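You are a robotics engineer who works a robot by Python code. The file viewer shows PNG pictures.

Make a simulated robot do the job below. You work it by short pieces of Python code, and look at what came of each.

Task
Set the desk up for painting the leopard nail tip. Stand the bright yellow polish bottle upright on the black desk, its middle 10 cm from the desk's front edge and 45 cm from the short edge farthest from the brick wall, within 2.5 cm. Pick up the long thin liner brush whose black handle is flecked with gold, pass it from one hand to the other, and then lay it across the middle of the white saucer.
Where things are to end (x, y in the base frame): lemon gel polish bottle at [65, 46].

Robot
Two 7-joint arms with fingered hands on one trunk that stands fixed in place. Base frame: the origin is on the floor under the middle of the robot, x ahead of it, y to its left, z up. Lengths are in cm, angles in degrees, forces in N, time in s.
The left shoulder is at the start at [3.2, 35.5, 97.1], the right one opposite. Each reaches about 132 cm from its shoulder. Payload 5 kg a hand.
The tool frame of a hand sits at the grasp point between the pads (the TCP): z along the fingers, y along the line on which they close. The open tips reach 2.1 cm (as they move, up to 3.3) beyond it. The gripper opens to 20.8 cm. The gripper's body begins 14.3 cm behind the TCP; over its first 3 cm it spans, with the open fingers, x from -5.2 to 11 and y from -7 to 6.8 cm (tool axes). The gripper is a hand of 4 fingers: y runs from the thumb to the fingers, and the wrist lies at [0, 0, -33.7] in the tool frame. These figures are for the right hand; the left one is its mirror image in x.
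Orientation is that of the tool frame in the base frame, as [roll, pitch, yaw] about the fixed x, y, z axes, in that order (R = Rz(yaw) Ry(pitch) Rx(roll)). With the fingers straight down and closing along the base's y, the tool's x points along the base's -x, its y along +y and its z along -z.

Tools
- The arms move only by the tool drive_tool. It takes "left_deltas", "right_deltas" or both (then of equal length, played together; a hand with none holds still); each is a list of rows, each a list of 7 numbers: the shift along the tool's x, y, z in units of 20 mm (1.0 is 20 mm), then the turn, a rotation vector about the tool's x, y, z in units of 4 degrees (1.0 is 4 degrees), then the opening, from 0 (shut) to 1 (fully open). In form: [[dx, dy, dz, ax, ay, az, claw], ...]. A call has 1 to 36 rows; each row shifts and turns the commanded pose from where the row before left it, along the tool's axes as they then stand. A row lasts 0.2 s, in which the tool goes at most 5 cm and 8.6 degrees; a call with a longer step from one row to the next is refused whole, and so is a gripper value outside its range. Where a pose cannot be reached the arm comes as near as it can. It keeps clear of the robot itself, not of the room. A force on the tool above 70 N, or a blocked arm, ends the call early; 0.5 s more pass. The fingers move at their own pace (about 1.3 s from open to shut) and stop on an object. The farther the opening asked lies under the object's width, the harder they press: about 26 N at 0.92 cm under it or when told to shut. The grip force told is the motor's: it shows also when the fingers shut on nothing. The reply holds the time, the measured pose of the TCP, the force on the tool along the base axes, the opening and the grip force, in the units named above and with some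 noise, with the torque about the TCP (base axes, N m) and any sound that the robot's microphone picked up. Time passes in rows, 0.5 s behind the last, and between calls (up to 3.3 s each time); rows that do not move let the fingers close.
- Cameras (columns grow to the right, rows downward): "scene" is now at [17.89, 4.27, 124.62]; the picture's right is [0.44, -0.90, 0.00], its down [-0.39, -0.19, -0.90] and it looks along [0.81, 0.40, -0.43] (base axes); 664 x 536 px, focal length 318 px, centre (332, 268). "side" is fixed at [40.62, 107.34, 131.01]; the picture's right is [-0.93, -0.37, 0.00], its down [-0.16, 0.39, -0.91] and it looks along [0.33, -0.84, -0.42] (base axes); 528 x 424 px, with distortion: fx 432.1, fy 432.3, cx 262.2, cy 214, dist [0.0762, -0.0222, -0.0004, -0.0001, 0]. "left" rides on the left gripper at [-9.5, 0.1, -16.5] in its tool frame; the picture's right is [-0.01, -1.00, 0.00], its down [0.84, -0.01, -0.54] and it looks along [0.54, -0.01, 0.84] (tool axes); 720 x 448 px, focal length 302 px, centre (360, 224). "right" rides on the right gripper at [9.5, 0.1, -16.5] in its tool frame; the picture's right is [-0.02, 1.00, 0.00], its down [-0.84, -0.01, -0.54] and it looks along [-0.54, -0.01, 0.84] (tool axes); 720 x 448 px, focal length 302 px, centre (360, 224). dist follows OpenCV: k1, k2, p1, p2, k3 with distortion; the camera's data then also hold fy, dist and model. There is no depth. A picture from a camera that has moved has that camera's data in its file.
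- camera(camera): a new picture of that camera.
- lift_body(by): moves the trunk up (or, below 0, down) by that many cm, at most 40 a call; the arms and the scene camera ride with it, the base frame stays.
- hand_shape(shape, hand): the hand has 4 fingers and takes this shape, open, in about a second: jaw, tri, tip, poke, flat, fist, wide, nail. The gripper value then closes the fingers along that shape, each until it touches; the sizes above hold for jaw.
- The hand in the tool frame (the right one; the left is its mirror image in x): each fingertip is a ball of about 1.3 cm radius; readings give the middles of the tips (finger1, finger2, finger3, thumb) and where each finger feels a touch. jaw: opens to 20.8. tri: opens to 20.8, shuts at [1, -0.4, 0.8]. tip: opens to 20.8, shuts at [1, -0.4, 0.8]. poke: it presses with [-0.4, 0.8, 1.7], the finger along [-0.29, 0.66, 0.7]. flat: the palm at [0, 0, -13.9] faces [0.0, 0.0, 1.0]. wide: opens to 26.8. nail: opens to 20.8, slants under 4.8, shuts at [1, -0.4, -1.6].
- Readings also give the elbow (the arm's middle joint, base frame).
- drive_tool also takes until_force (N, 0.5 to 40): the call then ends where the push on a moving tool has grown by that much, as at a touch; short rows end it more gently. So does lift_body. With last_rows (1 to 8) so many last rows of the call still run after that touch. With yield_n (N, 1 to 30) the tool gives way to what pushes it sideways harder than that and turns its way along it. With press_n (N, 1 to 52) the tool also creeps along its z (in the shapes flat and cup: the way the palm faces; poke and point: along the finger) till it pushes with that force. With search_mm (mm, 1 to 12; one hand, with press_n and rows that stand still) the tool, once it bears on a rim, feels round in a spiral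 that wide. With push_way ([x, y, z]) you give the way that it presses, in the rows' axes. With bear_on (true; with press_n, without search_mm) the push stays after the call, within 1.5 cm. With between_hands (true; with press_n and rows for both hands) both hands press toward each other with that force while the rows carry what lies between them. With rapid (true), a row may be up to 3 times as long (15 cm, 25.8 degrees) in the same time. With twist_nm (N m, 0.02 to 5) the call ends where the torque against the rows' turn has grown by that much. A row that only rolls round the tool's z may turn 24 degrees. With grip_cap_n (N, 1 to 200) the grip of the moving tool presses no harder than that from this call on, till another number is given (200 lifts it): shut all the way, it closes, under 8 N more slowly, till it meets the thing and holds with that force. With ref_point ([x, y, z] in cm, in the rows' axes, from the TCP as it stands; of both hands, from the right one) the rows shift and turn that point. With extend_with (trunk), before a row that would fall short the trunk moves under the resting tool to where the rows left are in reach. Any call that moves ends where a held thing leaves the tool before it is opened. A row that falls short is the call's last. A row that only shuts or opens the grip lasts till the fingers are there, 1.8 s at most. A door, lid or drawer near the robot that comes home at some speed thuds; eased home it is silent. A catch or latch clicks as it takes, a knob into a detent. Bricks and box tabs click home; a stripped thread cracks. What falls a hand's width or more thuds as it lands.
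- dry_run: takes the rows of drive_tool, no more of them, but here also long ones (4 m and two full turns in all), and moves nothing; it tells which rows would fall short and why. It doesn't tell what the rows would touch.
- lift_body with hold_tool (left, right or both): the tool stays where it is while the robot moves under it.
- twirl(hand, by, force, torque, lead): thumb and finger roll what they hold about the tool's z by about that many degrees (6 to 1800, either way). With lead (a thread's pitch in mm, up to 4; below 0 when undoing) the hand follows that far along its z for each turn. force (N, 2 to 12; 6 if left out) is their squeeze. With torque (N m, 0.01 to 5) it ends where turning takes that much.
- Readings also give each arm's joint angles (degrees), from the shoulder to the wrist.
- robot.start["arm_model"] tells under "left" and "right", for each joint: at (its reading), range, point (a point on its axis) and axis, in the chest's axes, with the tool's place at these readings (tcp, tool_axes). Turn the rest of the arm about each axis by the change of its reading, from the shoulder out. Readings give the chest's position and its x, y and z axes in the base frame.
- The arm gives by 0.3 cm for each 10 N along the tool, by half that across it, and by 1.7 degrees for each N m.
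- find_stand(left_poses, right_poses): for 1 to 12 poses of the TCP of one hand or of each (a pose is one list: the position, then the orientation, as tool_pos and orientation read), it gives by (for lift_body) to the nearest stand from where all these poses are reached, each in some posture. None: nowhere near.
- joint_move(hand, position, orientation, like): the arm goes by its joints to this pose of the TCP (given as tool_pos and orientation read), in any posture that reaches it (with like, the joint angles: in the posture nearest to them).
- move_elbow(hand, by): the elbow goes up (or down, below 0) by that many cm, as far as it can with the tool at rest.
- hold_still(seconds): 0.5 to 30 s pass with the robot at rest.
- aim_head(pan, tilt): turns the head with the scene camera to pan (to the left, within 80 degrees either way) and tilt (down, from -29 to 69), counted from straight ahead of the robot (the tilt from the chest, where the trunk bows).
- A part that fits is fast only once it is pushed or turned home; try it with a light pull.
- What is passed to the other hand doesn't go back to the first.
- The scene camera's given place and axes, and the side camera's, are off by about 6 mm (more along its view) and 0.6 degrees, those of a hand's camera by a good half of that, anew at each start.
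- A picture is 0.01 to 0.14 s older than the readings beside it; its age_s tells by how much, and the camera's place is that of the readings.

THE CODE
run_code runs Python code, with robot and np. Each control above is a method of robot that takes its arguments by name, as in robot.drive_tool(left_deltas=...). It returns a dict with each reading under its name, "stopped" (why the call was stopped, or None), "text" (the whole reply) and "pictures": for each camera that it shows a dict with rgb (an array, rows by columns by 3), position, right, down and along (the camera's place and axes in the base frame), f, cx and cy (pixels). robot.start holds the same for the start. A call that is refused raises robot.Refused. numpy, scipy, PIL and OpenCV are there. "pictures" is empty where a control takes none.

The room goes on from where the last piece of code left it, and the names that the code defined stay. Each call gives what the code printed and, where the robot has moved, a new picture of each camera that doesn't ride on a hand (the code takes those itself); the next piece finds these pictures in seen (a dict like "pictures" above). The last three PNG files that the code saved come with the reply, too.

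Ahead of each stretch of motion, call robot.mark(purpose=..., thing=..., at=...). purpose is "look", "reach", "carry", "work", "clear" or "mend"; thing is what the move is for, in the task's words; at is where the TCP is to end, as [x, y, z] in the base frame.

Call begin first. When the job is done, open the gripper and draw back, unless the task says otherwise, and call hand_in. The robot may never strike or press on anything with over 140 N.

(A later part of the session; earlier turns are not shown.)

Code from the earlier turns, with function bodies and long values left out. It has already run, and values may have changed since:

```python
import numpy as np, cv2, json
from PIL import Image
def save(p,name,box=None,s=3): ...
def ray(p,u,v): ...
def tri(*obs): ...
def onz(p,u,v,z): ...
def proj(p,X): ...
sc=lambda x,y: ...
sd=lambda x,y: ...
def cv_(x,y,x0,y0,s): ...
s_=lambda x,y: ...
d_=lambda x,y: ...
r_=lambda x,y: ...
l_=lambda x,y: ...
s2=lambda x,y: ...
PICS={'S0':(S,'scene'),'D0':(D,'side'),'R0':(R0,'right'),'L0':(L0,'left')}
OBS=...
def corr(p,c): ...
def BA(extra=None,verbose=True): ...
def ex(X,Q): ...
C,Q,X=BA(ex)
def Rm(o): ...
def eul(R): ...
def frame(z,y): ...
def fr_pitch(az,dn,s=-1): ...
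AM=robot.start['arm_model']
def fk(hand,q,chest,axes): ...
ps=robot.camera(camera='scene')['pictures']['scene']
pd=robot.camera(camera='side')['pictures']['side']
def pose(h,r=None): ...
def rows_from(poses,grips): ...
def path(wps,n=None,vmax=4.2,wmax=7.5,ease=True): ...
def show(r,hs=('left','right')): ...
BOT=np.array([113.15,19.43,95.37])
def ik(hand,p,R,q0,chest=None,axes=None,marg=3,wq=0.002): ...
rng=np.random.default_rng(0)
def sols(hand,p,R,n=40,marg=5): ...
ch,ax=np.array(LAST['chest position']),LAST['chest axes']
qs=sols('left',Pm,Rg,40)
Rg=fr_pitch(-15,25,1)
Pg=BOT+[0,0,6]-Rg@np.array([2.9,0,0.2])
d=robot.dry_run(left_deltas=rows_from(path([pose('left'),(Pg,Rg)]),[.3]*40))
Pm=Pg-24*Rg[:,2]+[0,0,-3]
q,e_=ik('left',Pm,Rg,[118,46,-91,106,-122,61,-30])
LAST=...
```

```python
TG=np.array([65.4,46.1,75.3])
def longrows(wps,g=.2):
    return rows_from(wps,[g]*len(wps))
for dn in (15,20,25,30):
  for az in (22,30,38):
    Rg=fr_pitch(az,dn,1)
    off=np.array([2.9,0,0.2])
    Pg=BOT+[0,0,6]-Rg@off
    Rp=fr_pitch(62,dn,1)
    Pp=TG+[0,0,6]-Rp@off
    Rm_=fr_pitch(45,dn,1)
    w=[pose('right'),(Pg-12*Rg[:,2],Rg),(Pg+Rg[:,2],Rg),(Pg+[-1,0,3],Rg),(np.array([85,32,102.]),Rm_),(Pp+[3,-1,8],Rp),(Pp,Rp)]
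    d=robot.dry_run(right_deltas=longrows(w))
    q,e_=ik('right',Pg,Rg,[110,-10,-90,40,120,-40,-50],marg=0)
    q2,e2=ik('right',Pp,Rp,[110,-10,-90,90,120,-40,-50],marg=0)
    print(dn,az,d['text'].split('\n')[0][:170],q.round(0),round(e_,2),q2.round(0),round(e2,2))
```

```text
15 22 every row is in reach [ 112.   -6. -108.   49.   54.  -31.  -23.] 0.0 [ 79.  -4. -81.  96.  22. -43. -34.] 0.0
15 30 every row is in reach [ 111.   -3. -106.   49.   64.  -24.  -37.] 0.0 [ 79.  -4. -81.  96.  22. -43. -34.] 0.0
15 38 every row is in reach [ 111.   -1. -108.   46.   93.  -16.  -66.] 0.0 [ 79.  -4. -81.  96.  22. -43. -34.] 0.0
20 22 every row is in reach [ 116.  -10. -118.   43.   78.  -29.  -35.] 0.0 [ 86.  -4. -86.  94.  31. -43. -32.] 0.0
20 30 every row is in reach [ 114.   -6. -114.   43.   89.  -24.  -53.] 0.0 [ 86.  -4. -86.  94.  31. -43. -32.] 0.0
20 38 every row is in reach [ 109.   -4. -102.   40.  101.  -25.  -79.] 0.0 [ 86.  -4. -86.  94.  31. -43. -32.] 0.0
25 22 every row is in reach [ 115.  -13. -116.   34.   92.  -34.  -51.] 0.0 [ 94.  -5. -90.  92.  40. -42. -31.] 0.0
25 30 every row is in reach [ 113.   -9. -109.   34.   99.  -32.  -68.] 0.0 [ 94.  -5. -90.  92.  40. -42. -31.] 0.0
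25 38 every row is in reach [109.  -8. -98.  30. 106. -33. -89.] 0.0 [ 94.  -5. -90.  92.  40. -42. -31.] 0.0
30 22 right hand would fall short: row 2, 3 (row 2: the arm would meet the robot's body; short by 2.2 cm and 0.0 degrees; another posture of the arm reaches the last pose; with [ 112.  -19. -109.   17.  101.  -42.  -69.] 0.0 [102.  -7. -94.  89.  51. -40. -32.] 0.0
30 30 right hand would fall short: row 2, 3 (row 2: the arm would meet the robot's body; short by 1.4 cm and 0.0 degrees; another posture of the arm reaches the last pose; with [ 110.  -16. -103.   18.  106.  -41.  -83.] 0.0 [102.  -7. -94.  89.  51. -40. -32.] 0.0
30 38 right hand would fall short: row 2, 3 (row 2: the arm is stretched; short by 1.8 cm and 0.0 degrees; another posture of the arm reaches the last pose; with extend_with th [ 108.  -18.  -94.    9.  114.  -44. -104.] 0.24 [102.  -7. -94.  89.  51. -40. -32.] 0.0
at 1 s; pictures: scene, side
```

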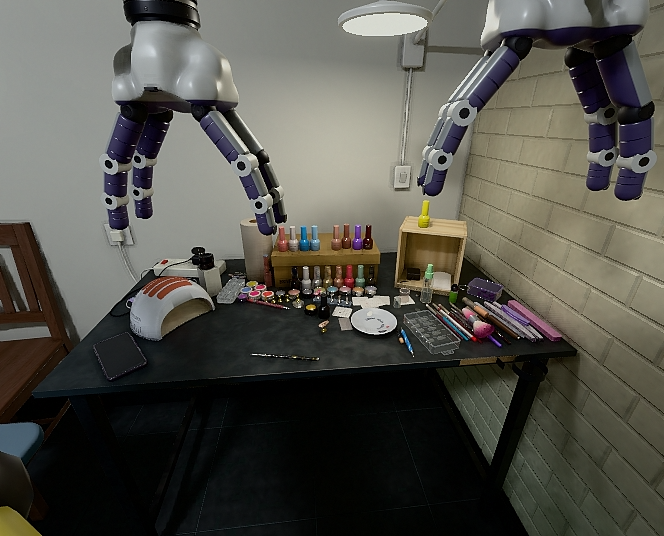

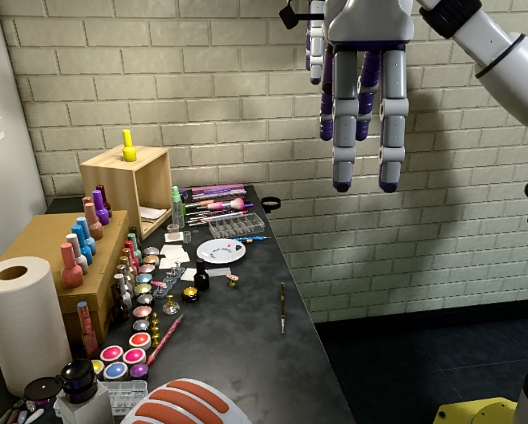

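```python
m_=np.array([-0.525,0.851,0]);W0=np.array([96.3,-22,0])
wd=lambda p:(np.array(p)-W0)@m_
for z in (0,5,10):
    print(z,[round(wd(onz(Q['L0'],u,v,z)),1) for u,v in ((606,20),(584,145))],[round(wd(onz(Q['D0'],u,v,z)),1) for u,v in ((315,324),(528,303))])
print('desk/wall line',[round(wd(onz(Q['R0'],*cv_(x,y,200,110,4),75.3)),1) for x,y in ((88,331),(455,1020))])
def elbow_worst(P,R,sh=np.array([3.2,-35.5,97.1])):
    w=P-33.7*R[:,2];L=np.linalg.norm(w-sh);u=(w-sh)/L
    a=(51.1**2-47.2**2+L*L)/(2*L);rr=np.sqrt(max(0,51.1**2-a*a));c=sh+a*u
    mm=m_-u*(m_@u)
    return w,L,wd(c)-rr*np.linalg.norm(mm)
Rg=fr_pitch(27,22,1);off=np.array([2.9,0,0.2])
Pg=BOT+[0,0,6]-Rg@off
Ppre=Pg-10*Rg[:,2]+[0,0,0]
for name,w in (('direct',[pose('right'),(Ppre,Rg)]),('via',[pose('right'),(np.array([90,11,112.]),fr_pitch(22,52,1)),(Ppre,Rg)])):
    print(name)
    for p,R in path(w):
        wr,L,dw=elbow_worst(p,R);print(p.round(1),wr.round(1),round(L,1),round(dw,1))
```

```text
0 [np.float64(-8.1), np.float64(-8.7)] [np.float64(-12.9), np.float64(-10.7)]
5 [np.float64(-4.8), np.float64(-5.4)] [np.float64(-7.1), np.float64(-5.0)]
10 [np.float64(-1.5), np.float64(-2.0)] [np.float64(-1.3), np.float64(0.7)]
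desk/wall line [np.float64(0.1), np.float64(-0.5)]
direct
[ 67.4  -0.1 117.6] [ 67.5  -0.  151.3] 91.3 17.3
[ 68.6   0.4 117.3] [ 67.5  -0.  151. ] 91.1 17.1
[ 71.3   1.5 116.6] [ 67.7  -0.1 150.1] 90.7 16.5
[ 75.1   3.1 115.7] [ 67.9  -0.1 148.4] 89.8 15.5
[ 78.9   4.6 114.7] [ 68.2  -0.1 146.3] 88.9 14.3
[ 82.7   6.2 113.7] [ 68.7  -0.1 143.7] 87.8 13.1
[ 86.6   7.8 112.7] [ 69.5  -0.1 140.7] 86.9 12.0
[ 90.4   9.4 111.8] [ 70.5  -0.  137.3] 86.0 11.0
[ 94.2  10.9 110.8] [ 71.8   0.2 133.5] 85.5 10.2
[ 98.   12.5 109.8] [ 73.4   0.5 129.4] 85.3 9.7
[101.9  14.1 108.9] [ 75.4   0.9 125.1] 85.6 9.7
[104.5  15.2 108.2] [ 77.1   1.3 121.9] 86.2 9.9
[105.7  15.6 107.9] [ 77.9   1.4 120.5] 86.5 10.1
via
[ 67.4  -0.1 117.6] [ 67.5  -0.  151.3] 91.3 17.3
[ 68.5   0.6 117.3] [ 67.6   0.2 151. ] 91.2 17.4
[ 71.1   2.1 116.7] [ 67.7   0.9 150.2] 91.2 17.5
[ 74.8   4.2 115.8] [ 68.1   1.7 148.8] 90.9 17.5
[ 78.5   6.1 114.9] [ 68.6   2.4 146.9] 90.5 17.2
[ 82.3   7.9 114. ] [ 69.2   3.  144.6] 89.9 16.6
[ 86.1   9.5 113. ] [ 69.9   3.3 141.9] 89.2 15.7
[ 89.9  11.  112. ] [ 70.7   3.2 138.6] 88.2 14.4
[ 93.8  12.3 111. ] [ 71.9   2.9 134.8] 87.2 13.0
[ 97.7  13.6 110. ] [ 73.3   2.4 130.4] 86.4 11.6
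[101.7  14.7 108.9] [ 75.3   1.9 125.6] 86.1 10.6
[104.5  15.4 108.2] [ 77.    1.6 122.1] 86.3 10.2
[105.7  15.6 107.9] [ 77.9   1.4 120.5] 86.5 10.1
at 1 s; pictures: none, as the robot has not moved
```

```python
Rg=fr_pitch(21,23,1)
Pg=BOT+[0,0,6]-Rg@off
Ppre=Pg-8*Rg[:,2]
pp=path([pose('right'),(np.array([90,13,112.]),fr_pitch(20,52,1)),(Ppre,Rg)])
print(min(elbow_worst(*w)[2] for w in pp))
rows=rows_from(pp,np.r_[np.linspace(1,.25,len(pp)-4),[.25]*3])
d=robot.dry_run(right_deltas=rows+longrows([(Ppre,Rg),(Pg+Rg[:,2],Rg)]));print(d['text'])
assert 'every row' in d['text']
robot.mark(purpose='reach',thing='bright yellow polish bottle',at=[float(v) for v in Pg])
robot.hand_shape(shape='tip',hand='right')
r=robot.drive_tool(right_deltas=rows);LAST=r;show(r,('right',))
CMD={'right':(Ppre,Rg),'left':pose('left')}
R1=robot.camera(camera='right')['pictures']['right'];save(R1,'a.png',None,2)
D1=robot.camera(camera='side')['pictures']['side'];save(D1,'b.png',(60,20,330,200),5)
print(wd(r['right_elbow']))
```

```text
14.228603932748992
every row is in reach
right fingertips at the last pose, as now bent (base frame): [[110.5, 30.8, 100.9], [112.6, 31.6, 106.2], [120.9, 10.0, 106.2], [118.8, 9.0, 100.9]]
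t 4.9 stopped: None
right_tool_pos: [107.32, 17.09, 107.36]
right_orientation: [179.9, 67.0, -159.2]
right_wrist_force: [0.9, -0.5, -1.4]
right_moment: [0.03, -0.06, 0.06]
right_opening: 5.08
right_grasp_force: 0.0
right_shape: tip
right_fingertips: [[2.86, 3.34, 0.72], [-2.88, 3.29, 0.69], [-2.95, -3.36, 0.72], [2.95, -3.68, 0.7]]
right_joint angles: [120.6, -1.3, -109.4, 59.0, 69.7, -39.7, -28.3]
right_elbow: [49.11, -31.0, 119.28]
right joints allow a turn about the tool's z of: [240.0, -140.0]
chest position: [1.22, -0.2, 97.14]
17.115750000000002
at 5 s; pictures: scene, side, a.png, b.png
```

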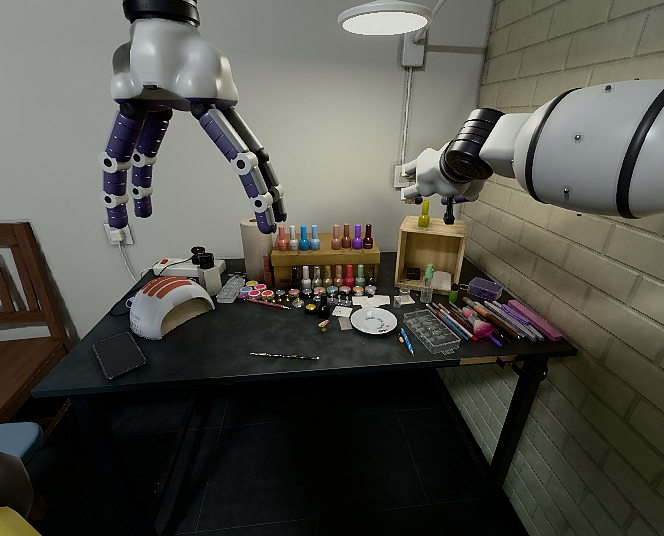

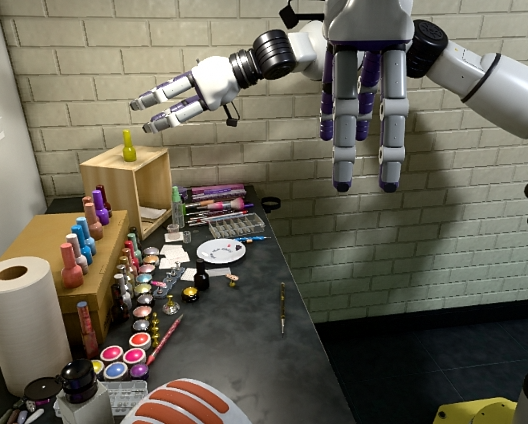

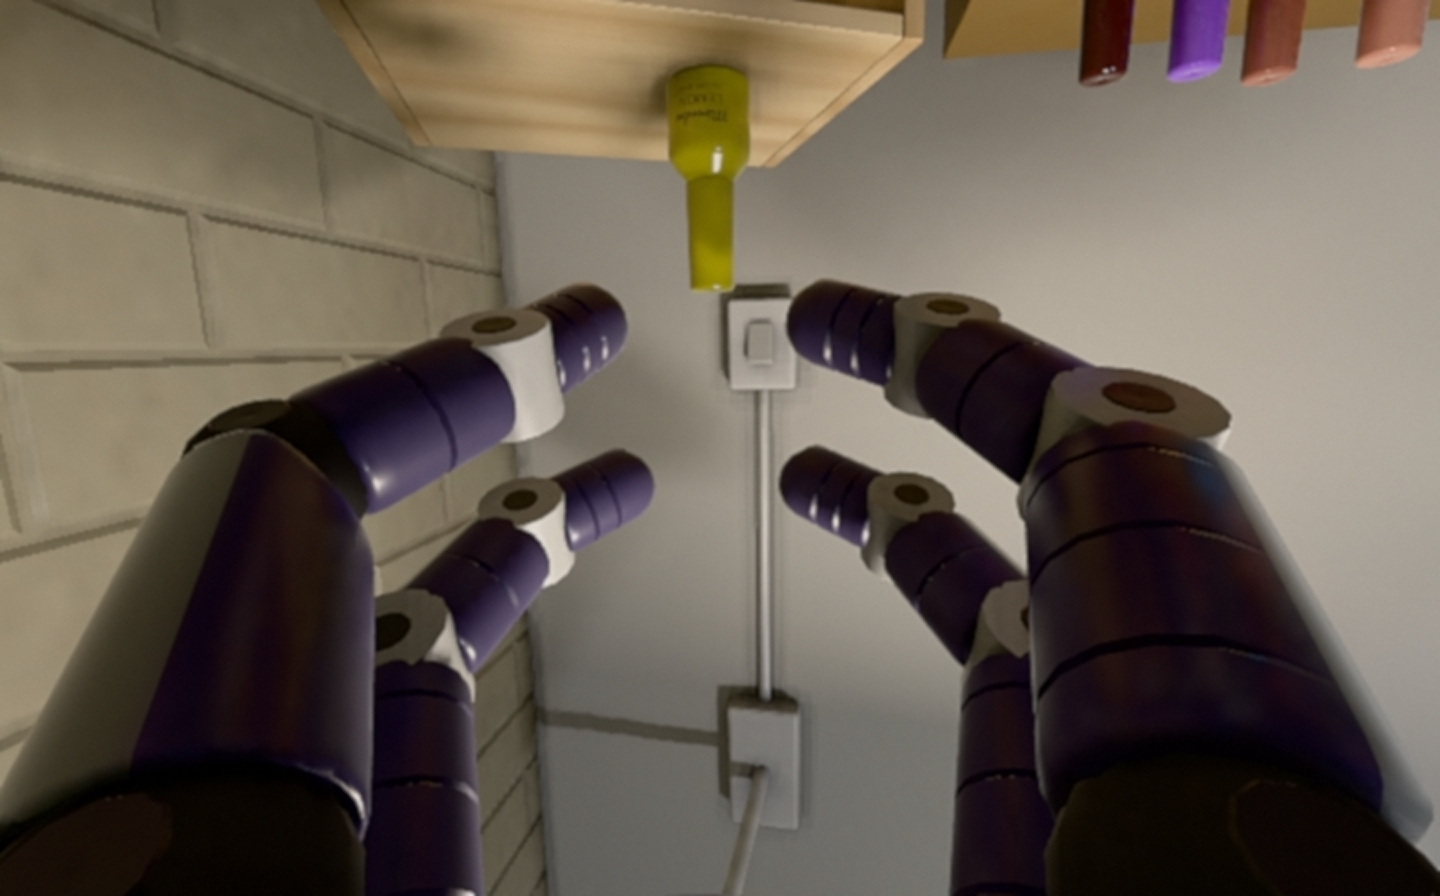

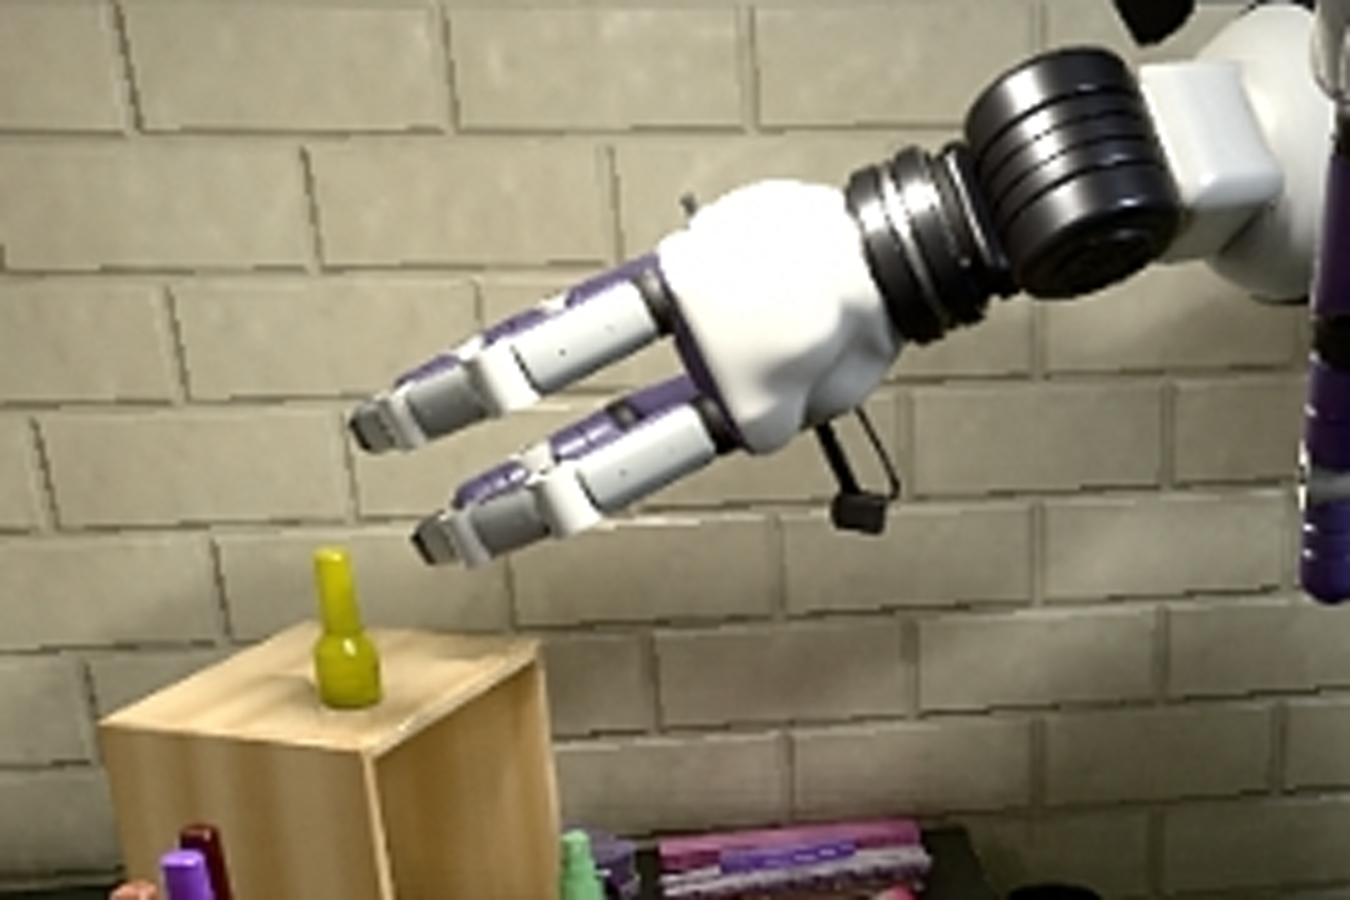

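```python
def tips(h,r=None):
    r=r or LAST
    p,R=pose(h,r);return np.array([p+R@np.array(t) for t in r[h+'_fingertips']])
def overlay(p,pts,rad,name,box=None,s=3,lines=()):
    im=p['rgb'];box=box or (0,0,im.shape[1],im.shape[0])
    im=cv2.resize(im[box[1]:box[3],box[0]:box[2]],None,fx=s,fy=s,interpolation=cv2.INTER_CUBIC).copy()
    f=lambda Xp:tuple(int(round(v)) for v in (proj(p,Xp)-box[:2]+.5)*s-.5)
    for Xp in pts:
        dz=(np.array(Xp)-p['position'])@p['along']
        cv2.circle(im,f(Xp),max(2,int(rad*p['f']/dz*s)),(0,255,0),1);cv2.circle(im,f(Xp),2,(255,0,0),-1)
    for a,b in lines: cv2.line(im,f(a),f(b),(0,255,255),1)
    Image.fromarray(im).save(name)
r1=lambda x,y:('R1',)+cv_(x,y,0,0,2)
PICS['R1']=(R1,'right');PICS['D1']=(D1,'side')
OBS['btop'].append(r1(712,290))
OBS['boxFL'].append(r1(921,39));OBS['boxBL'].append(r1(773,166));OBS['boxBR'].append(r1(416,146))
OBS['purple'].append(r1(1194,72));OBS['darkred'].append(r1(1102,76));OBS['pink'].append(r1(1388,56))
C,Q,X=BA(ex)
T1=tips('right')
overlay(Q['R1'],T1,1.3,'a.png',(220,0,500,280),4,lines=[(X['btop'],X['btop']-[0,0,7.8])])
overlay(Q['D1'],T1,1.3,'b.png',(100,80,200,180),10,lines=[(X['btop'],X['btop']-[0,0,7.8])])
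```

```text
scene [ 0.26 -0.03 -0.69  0.4   0.24  0.27]
side [-0.37  0.25  0.22 -0.09 -0.16  0.47]
right [ 0.23  0.13  0.08 -0.07 -0.    0.06]
left [ 0.07  0.18  0.12 -0.18  0.01  0.11]
btop [113.1   19.27 103.18] [0.4, 0.1, 0.3, 0.1]
brush_end [67.06 30.93 75.76] [0.1, 0.3, 0.2, 0.1]
brush_ferr [61.67 46.3  75.6 ] [0.7, 0.3, 0.6, 0.4]
brush_gold [65.1  36.41 75.96] [0.7, 0.2, 0.4]
saucer [85.36 24.39 76.65] [0.2, 0.6, 0.6]
bluetip [77.19 11.84 75.62] [0.4, 0.2, 0.3]
deskR [ 96.25 -22.2   75.3 ] [0.3, 0.8, 0.6]
deskL [33.89 79.05 75.29] [0.3, 0.2]
spray [103.84  14.36  87.4 ] [0.3, 0.1, 0.2]
boxFL [108.08  25.06  95.37] [0.7, 0.5, 0.5, 0.1]
boxFR [110.1    6.43  95.38] [0.2, 0.4, 0.4]
boxBL [122.81  26.63  95.33] [0.6, 0.4, 0.3, 0.1]
boxBR [125.03   8.07  95.36] [0.8, 0.1, 0.2]
leopard [77.34 35.15 77.45] [0.6, 0.3, 0.2]
reddot [85.25 20.5  76.16] [0.1, 0.1, 0.1]
blackdot [82.36 20.91 76.45] [0.3, 0.3, 0.1]
purple [107.88  38.37  94.71] [0.1, 0.2, 0.2, 0.1]
pink [104.58  44.43  94.64] [0.1, 0.3, 0.3, 0.1]
darkred [109.58  35.37  94.6 ] [0.6, 0.2, 0.3, 0.1]
mint [103.2   35.19  83.24] [0.2, 0.1, 0.2]
red [101.52  38.28  83.27] [0.2, 0.2, 0.2]
phone1 [42.46 67.18 76.15] [0.3, 0.3]
phone2 [49.16 64.78 76.32] [0.1, 0.1]
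phone3 [47.6  81.98 75.9 ] [0.1, 0.0]
orange [81.64 15.95 75.8 ] [0.2, 0.3, 0.2]
at 5 s; pictures: a.png, b.png
```

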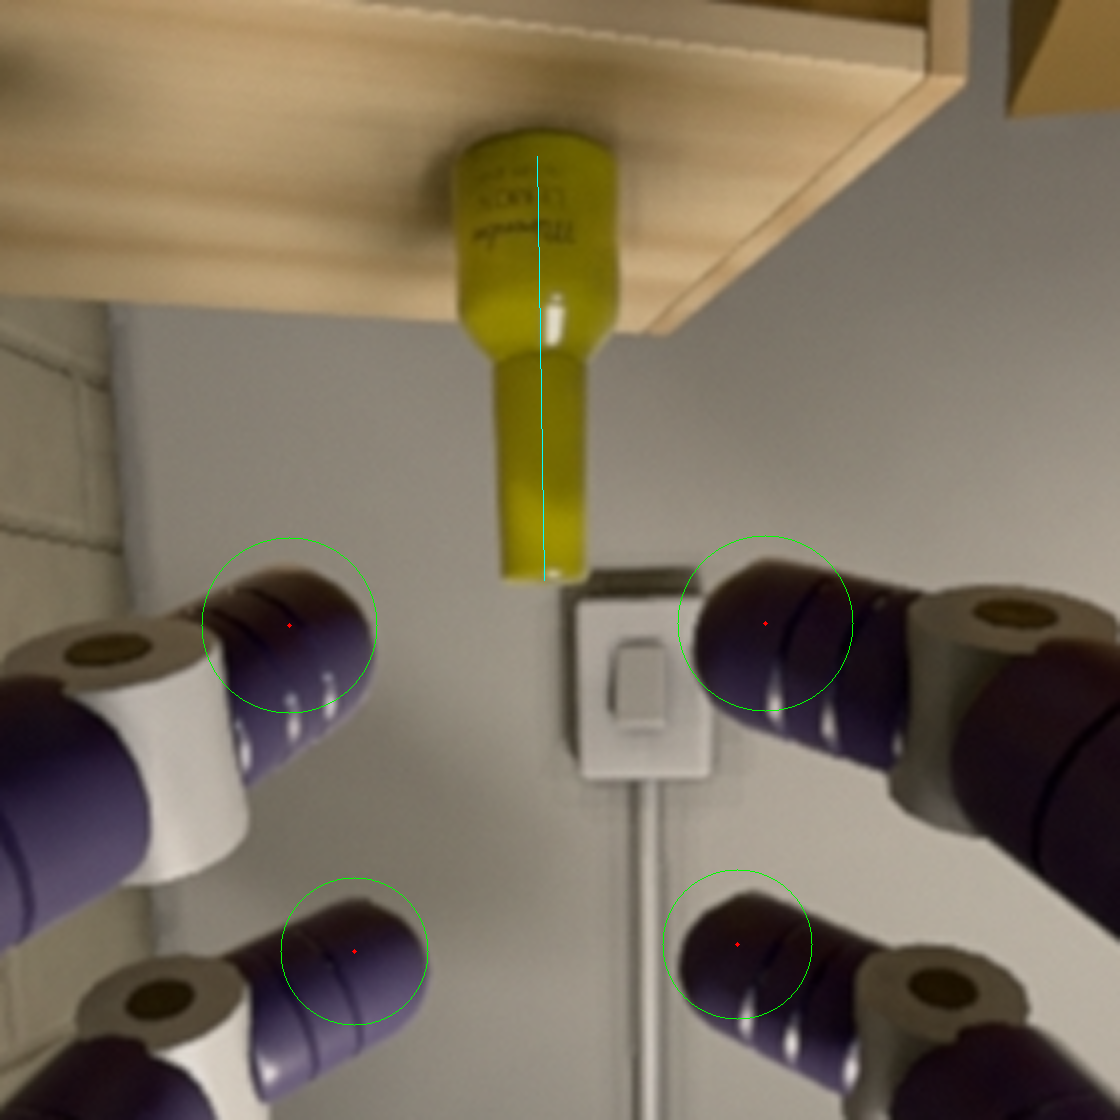

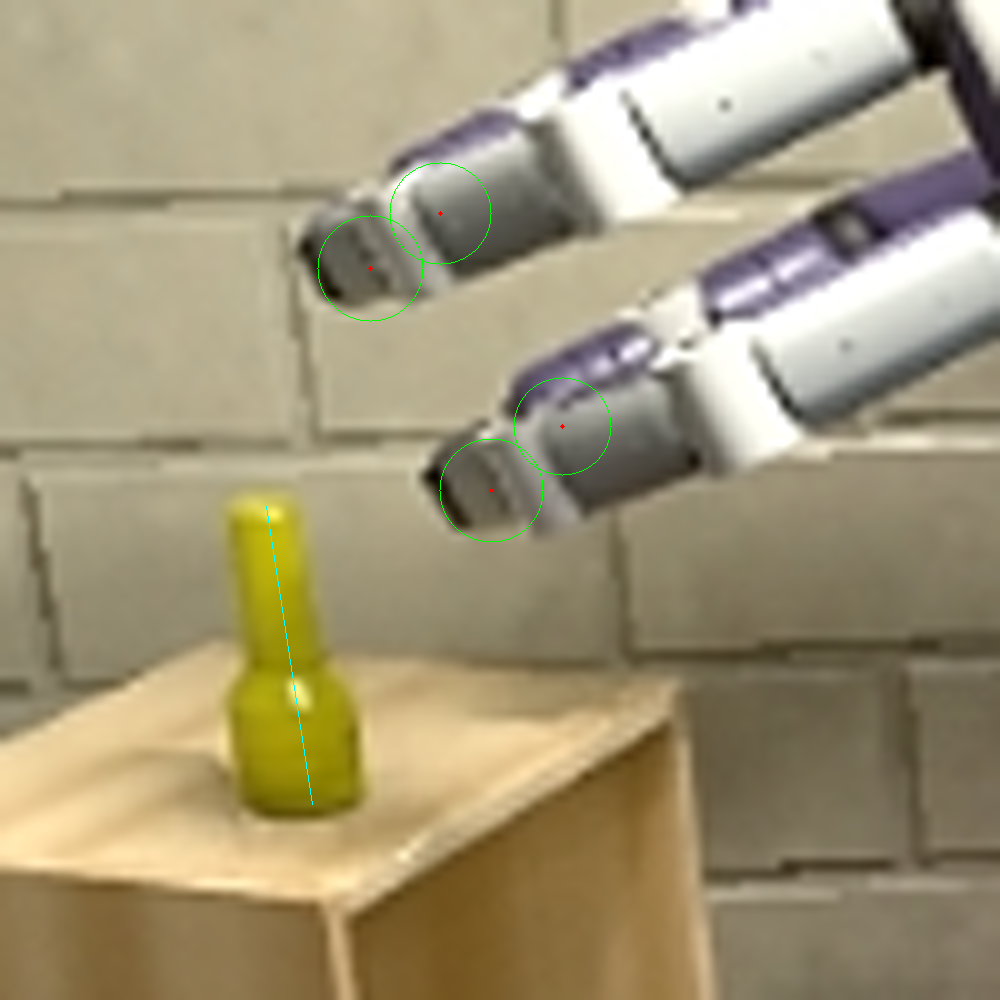

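```python
PICS['S1']=(ps,'scene');PICS['D0b']=(pd,'side')
TL0=tips('left',robot.start);TR0=tips('right',robot.start)
TAN=[]
def addtan(pic,centre,pts,box,s,sig=0.6):
    for x,y in pts: TAN.append((pic,np.array(centre),cv_(x,y,box[0],box[1],s),sig))
addtan('R1',T1[3],[(298,568),(377,645),(355,590)],(220,0),4)
addtan('R1',T1[0],[(775,558),(695,638),(718,582)],(220,0),4)
addtan('R1',T1[2],[(360,898),(430,965)],(220,0),4)
addtan('R1',T1[1],[(750,890),(680,960)],(220,0),4)
addtan('D1',T1[0],[(480,533),(428,480),(470,430)],(100,80),10)
addtan('D1',T1[1],[(355,309),(303,252),(345,201)],(100,80),10)
addtan('D0b',TL0[0],[(328,770),(290,735),(367,735)],(260,0),4)
addtan('D0b',TL0[1],[(516,770),(475,735),(554,735)],(260,0),4)
addtan('D0b',TL0[3],[(266,562),(240,535)],(260,0),4)
addtan('D0b',TL0[2],[(405,562),(432,535)],(260,0),4)
addtan('S1',TL0[1],[(235,918),(195,882),(274,882)],(60,0),4)
addtan('S1',TL0[0],[(336,875),(301,843),(371,843)],(60,0),4)
addtan('S1',TL0[2],[(828,942),(792,910)],(60,0),4)
addtan('S1',TL0[3],[(880,893)],(60,0),4)
addtan('L0',TL0[0],[(326,265),(382,315)],(0,0),2)
addtan('L0',TL0[1],[(385,439),(431,475)],(0,0),2)
addtan('L0',TL0[3],[(1135,276),(1074,325)],(0,0),2)
addtan('L0',TL0[2],[(1067,446),(1021,482)],(0,0),2)
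addtan('R0',TR0[3],[(322,287),(375,330)],(0,0),2)
addtan('R0',TR0[2],[(387,453),(427,485)],(0,0),2)
addtan('R0',TR0[0],[(1113,274),(1056,320)],(0,0),2)
addtan('R0',TR0[1],[(1055,443),(1011,480)],(0,0),2)
RV=1.22
def tanres(Q):
    out=[]
    for pic,c,(u,v),sig in TAN:
        o,d=ray(Q[pic],u,v);w=c-o;t=w@d
        out.append((np.linalg.norm(w-t*d)-RV)/np.hypot(sig*t/Q[pic]['f'],0.06))
    return out
def ex2(X,Q): return ex(X,Q)+tanres(Q)
C,Q,X=BA(ex2)
print(np.round(tanres(Q),1))
overlay(Q['R1'],T1,1.22,'a.png',(220,0,500,280),4,lines=[(X['btop'],X['btop']-[0,0,7.8])])
overlay(Q['D1'],T1,1.22,'b.png',(100,80,200,180),10,lines=[(X['btop'],X['btop']-[0,0,7.8])])
```

```text
scene [ 0.25 -0.   -1.22  0.21  0.2   0.33]
side [-0.31 -0.19 -0.2  -0.41 -0.04  0.2 ]
right [ 0.06 -0.18  0.02  0.01  0.09  0.19]
left [-0.04  0.34  0.11 -0.4  -0.04  0.13]
btop [113.09  19.16 102.84] [0.4, 0.1, 0.4, 0.1]
brush_end [66.72 30.85 75.55] [0.1, 0.4, 0.2, 0.1]
brush_ferr [61.32 46.28 75.42] [0.6, 0.2, 0.9, 0.5]
brush_gold [64.74 36.36 75.79] [1.0, 0.3, 0.6]
saucer [85.1  24.31 76.36] [0.2, 0.5, 0.5]
bluetip [76.88 11.7  75.36] [0.3, 0.2, 0.3]
deskR [ 95.9  -22.41  75.03] [0.6, 1.0, 0.6]
deskL [33.35 79.34 75.07] [0.2, 0.2]
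spray [103.71  14.24  87.05] [0.2, 0.0, 0.2]
boxFL [108.09  24.97  95.02] [0.8, 0.7, 0.4, 0.1]
boxFR [110.02   6.25  95.03] [0.2, 0.5, 0.3]
boxBL [122.8   26.55  94.97] [0.6, 0.6, 0.3, 0.1]
boxBR [125.03   7.98  94.98] [0.9, 0.4, 0.3]
leopard [77.06 35.09 77.22] [0.4, 0.3, 0.2]
reddot [84.98 20.4  75.87] [0.0, 0.0, 0.1]
blackdot [82.08 20.81 76.17] [0.3, 0.3, 0.1]
purple [107.87  38.32  94.39] [0.2, 0.2, 0.0, 0.1]
pink [104.57  44.4   94.32] [0.2, 0.6, 0.6, 0.2]
darkred [109.57  35.31  94.27] [0.7, 0.2, 0.5, 0.1]
mint [103.06  35.15  82.9 ] [0.2, 0.1, 0.1]
red [101.38  38.25  82.95] [0.2, 0.2, 0.3]
phone1 [41.98 67.36 75.93] [0.3, 0.3]
phone2 [48.72 64.94 76.09] [0.0, 0.0]
phone3 [47.16 82.28 75.64] [0.2, 0.1]
orange [81.35 15.83 75.52] [0.1, 0.3, 0.2]
[-0.9 -1.  -0.2  0.6 -0.9  0.4  0.7 -0.6  0.7 -1.5  0.4  0.8  0.1 -0.   1.2  0.8  1.3  1.  -0.7  0.4 -0.6  0.3  0.1  0.2  0.   1.2 -0.3 -0.4  1.2 -0.6 -0.8  1.9  0.6
  1.1  0.6  2.1 -0.4 -1.5  1.8  1.3 -0.2 -1.4  1.   0.  -0.5 -2.3 -1.9 -0.1 -1.6 -0.7 -1.1]
at 5 s; pictures: a.png, b.png
```

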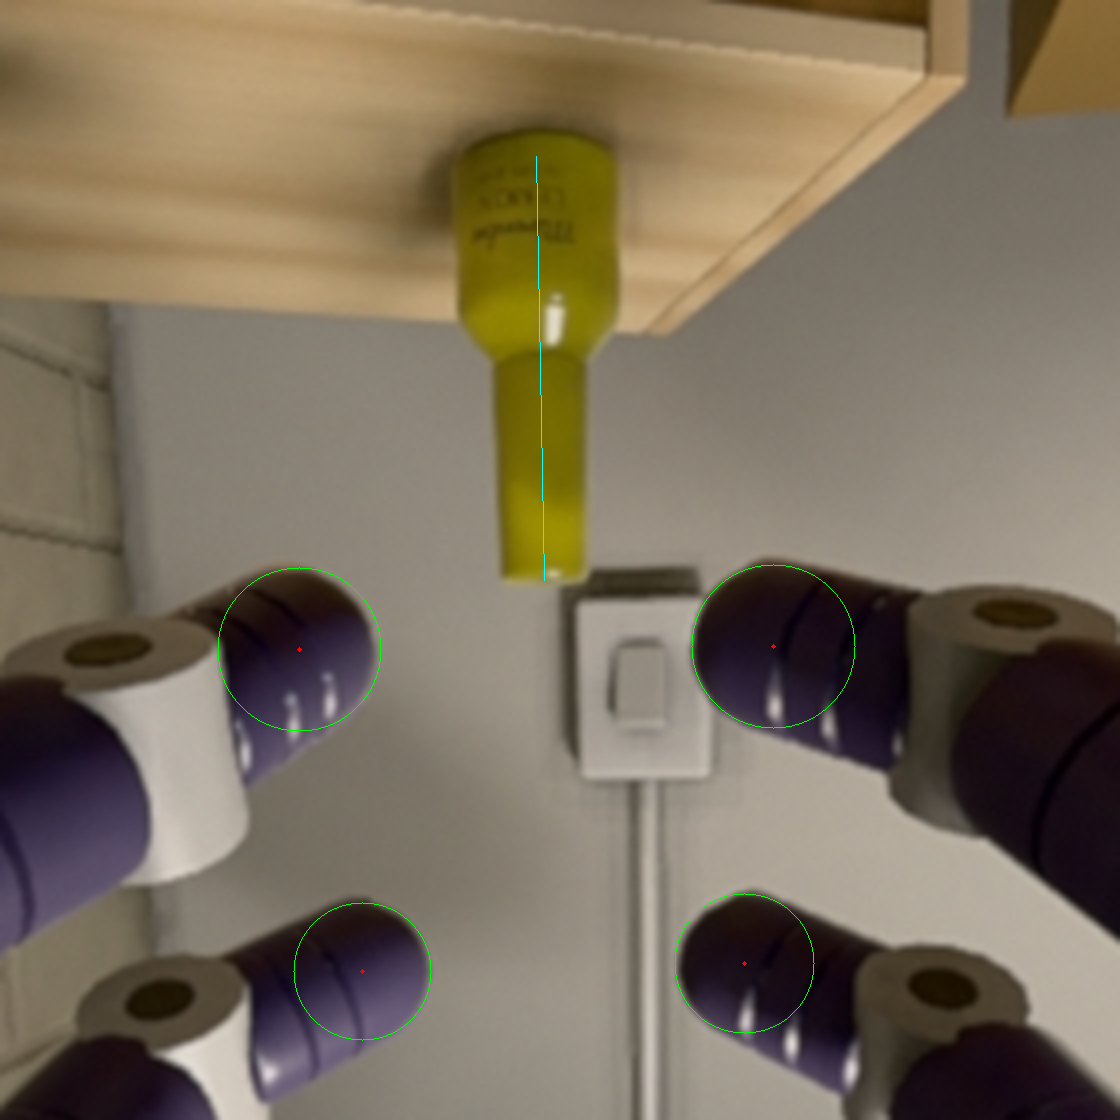

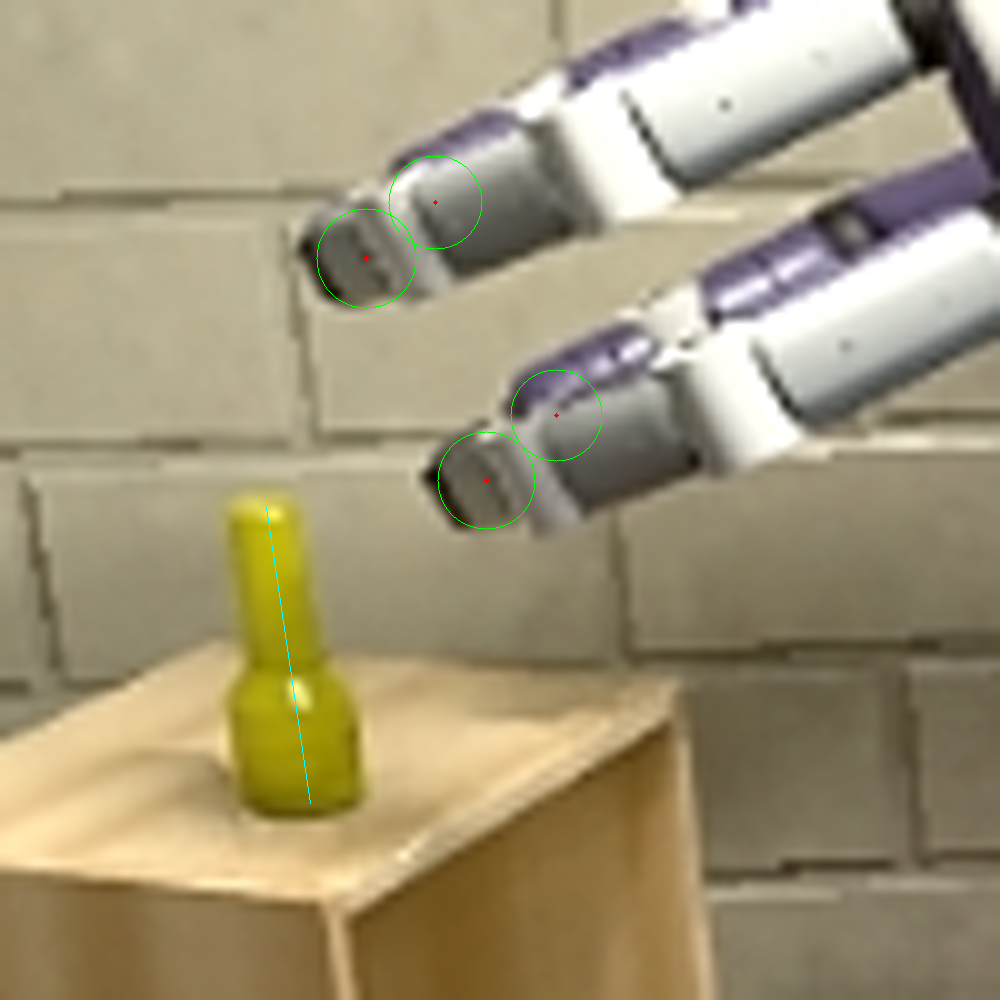

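```python
def go(h,wps,g,n=None,vmax=4.2,wmax=7.5,extra=0,ease=True,**kw):
    global LAST
    pp=path([CMD[h]]+list(wps),n=n,vmax=vmax,wmax=wmax,ease=ease)
    m=len(pp)-1
    gs=g(m) if callable(g) else [g]*m
    rows=rows_from(pp,gs)+[[0,0,0,0,0,0,float(gs[-1])]]*extra
    r=robot.drive_tool(**{h+'_deltas':rows},**kw);LAST=r
    CMD[h]=wps[-1] if r['stopped'] is None else pose(h)
    show(r,(h,));print('err',(pose(h)[0]-wps[-1][0]).round(2))
    return r
def cam(n):
    p=robot.camera(camera=n)['pictures'][n];return p,corr(p,C[n])
BOT=np.array([113.12,19.16,95.0])
off=np.array([2.9,-0.1,0.62])
Pg=BOT+[0,0,5.7]-Rg@off
print(Pg)
r=go('right',[(Pg,Rg)],.25,vmax=2.2)
R2,q_=cam('right');overlay(q_,tips('right'),1.22,'a.png',(220,0,500,280),4,lines=[(BOT,BOT+[0,0,7.8])])
D2,q_=cam('side');overlay(q_,tips('right'),1.22,'b.png',(100,80,200,180),10,lines=[(BOT,BOT+[0,0,7.8])])
print(tips('right'))
```

```text
[113.61  19.45 103.61]
t 6.6 stopped: None
right_tool_pos: [113.66, 19.38, 103.74]
right_orientation: [179.6, 67.0, -159.3]
right_wrist_force: [-0.4, -0.2, 1.1]
right_moment: [-0.02, -0.02, -0.01]
right_opening: 5.11
right_grasp_force: 0.1
right_shape: tip
right_fingertips: [[2.89, 3.87, 0.76], [-2.88, 3.88, 0.76], [-2.89, -3.77, 0.74], [2.94, -3.87, 0.91]]
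right_joint angles: [112.6, -9.3, -107.3, 40.1, 74.7, -35.8, -41.7]
right_elbow: [50.34, -24.04, 113.18]
right joints allow a turn about the tool's z of: [220.0, -130.0]
chest position: [1.16, 0.01, 97.43]
err [ 0.05 -0.07  0.13]
[[111.87  22.84 100.79]
 [113.97  23.65 106.1 ]
 [116.71  16.51 106.1 ]
 [114.76  15.66 100.67]]
at 7 s; pictures: scene, side, a.png, b.png
```

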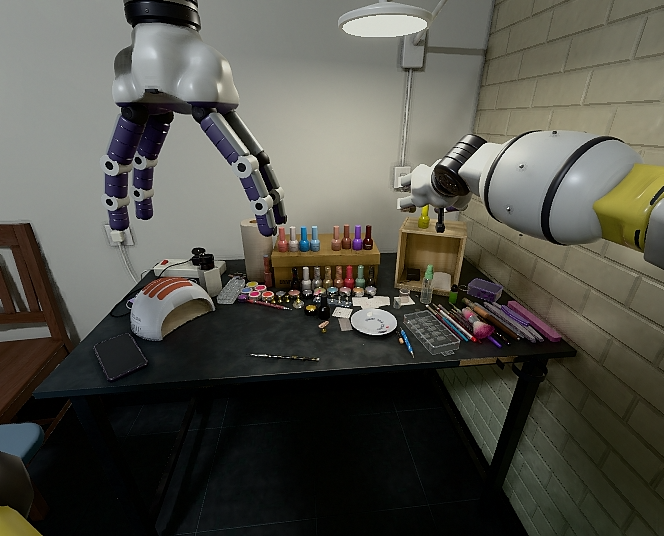

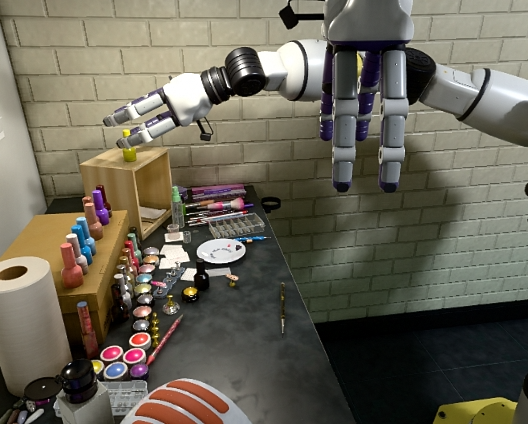

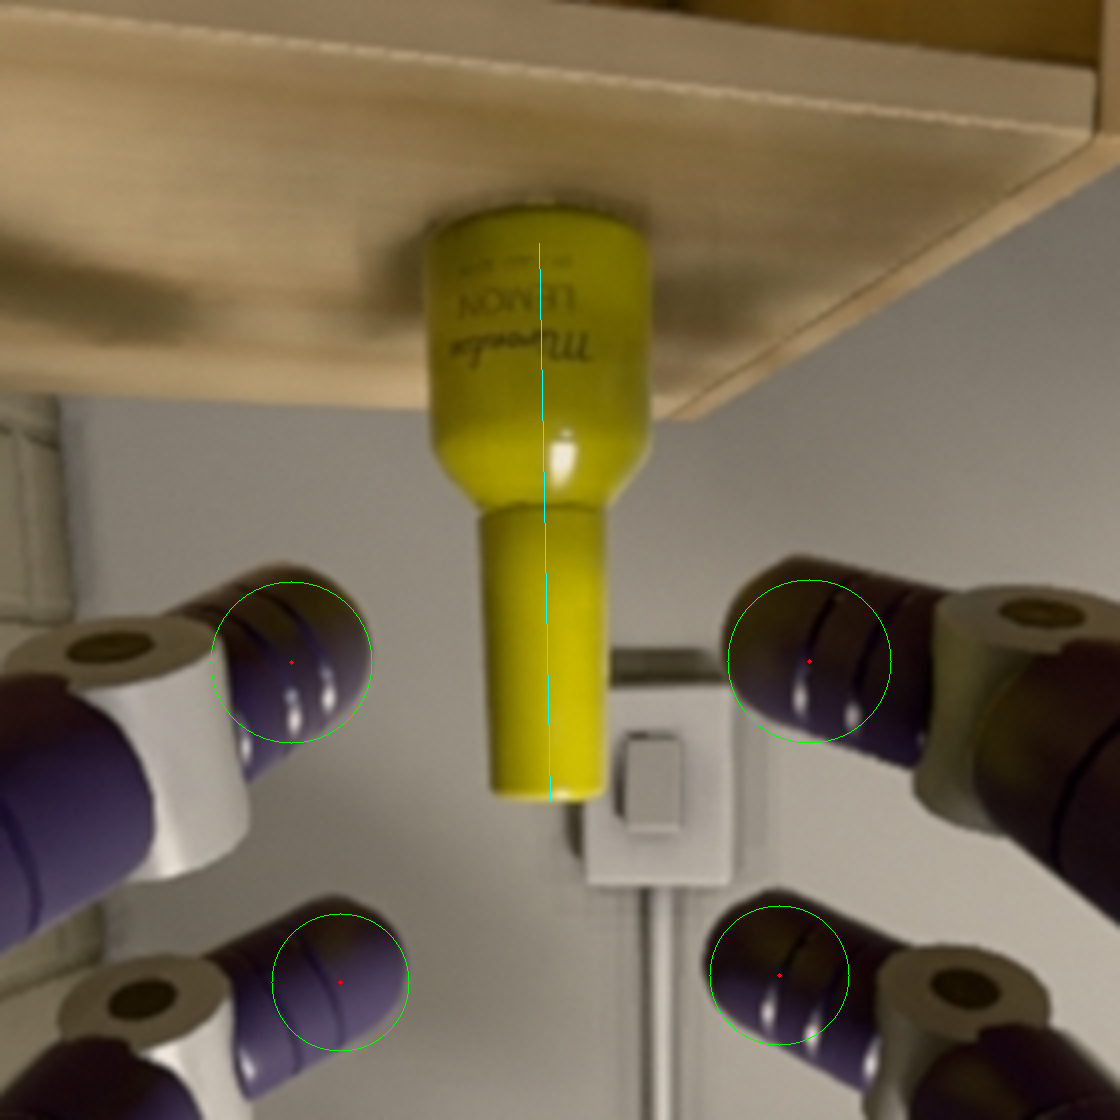

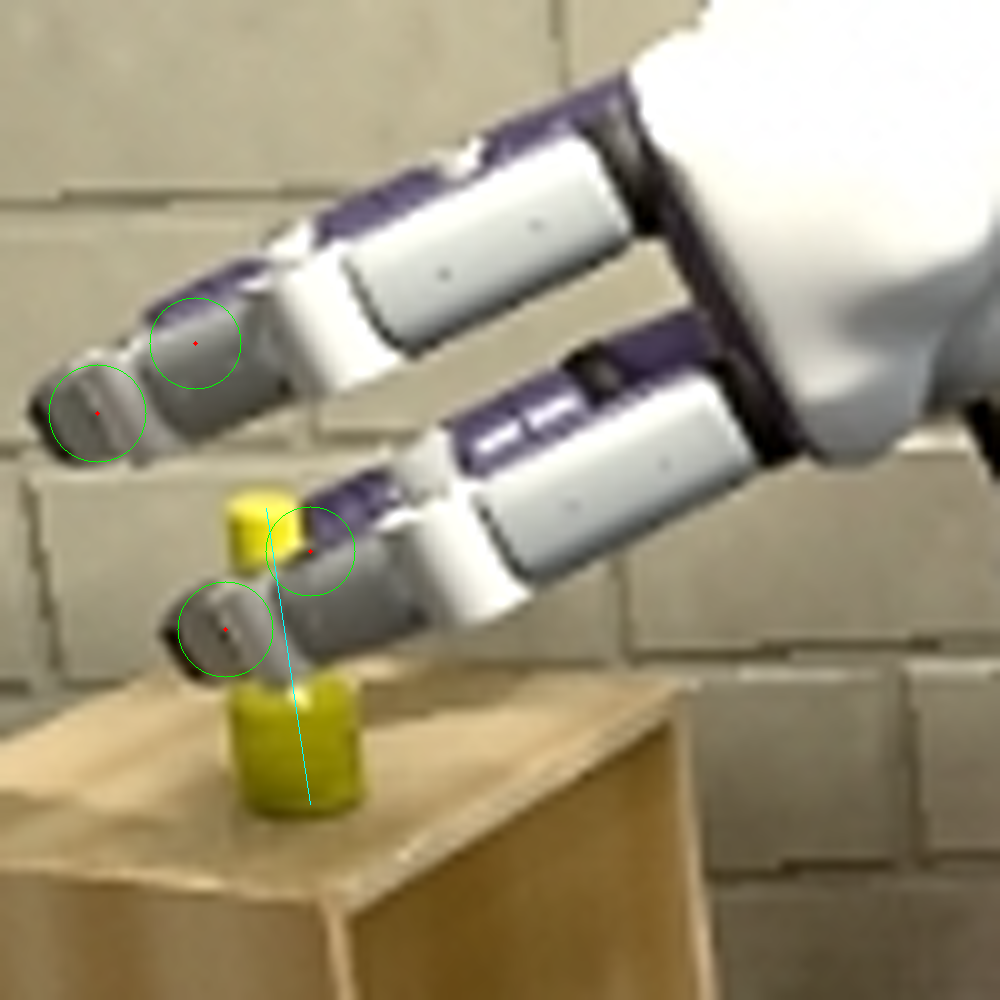

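```python
r=robot.drive_tool(right_deltas=[[0,0,0,0,0,0,0]],grip_cap_n=10);LAST=r;show(r,('right',))
R3,q_=cam('right');overlay(q_,tips('right'),1.22,'a.png',(220,0,500,280),4,lines=[(BOT,BOT+[0,0,7.8])])
D3,q_=cam('side');overlay(q_,tips('right'),1.22,'b.png',(100,80,200,180),10,lines=[(BOT,BOT+[0,0,7.8])])
print(tips('right'))
```

```text
t 8.3 stopped: None
right_tool_pos: [113.67, 19.36, 103.77]
right_orientation: [179.7, 67.1, -159.3]
right_wrist_force: [0.2, -0.3, -0.7]
right_mean force: [-0.09, -0.23, -0.06]
right_moment: [0.01, -0.01, -0.03]
right_opening: 1.0
right_grasp_force: 0.0
right_shape: tip
right_fingertips: [[2.87, 2.34, 0.81], [-2.91, 1.53, 0.82], [-2.83, -1.48, 0.78], [2.89, -1.96, 0.89]]
right_touch: [[2.92, 1.23, 0.81], -, -, [3.11, -0.66, 0.74]]
right_joint angles: [112.6, -9.3, -107.4, 40.2, 74.5, -35.8, -41.4]
right_elbow: [50.34, -24.04, 113.18]
right joints allow a turn about the tool's z of: [220.0, -130.0]
chest position: [1.16, 0.02, 97.43]
[[112.48  21.42 100.82]
 [114.89  21.46 106.13]
 [115.9   18.63 106.07]
 [114.08  17.43 100.76]]
at 8 s; pictures: scene, side, a.png, b.png
```

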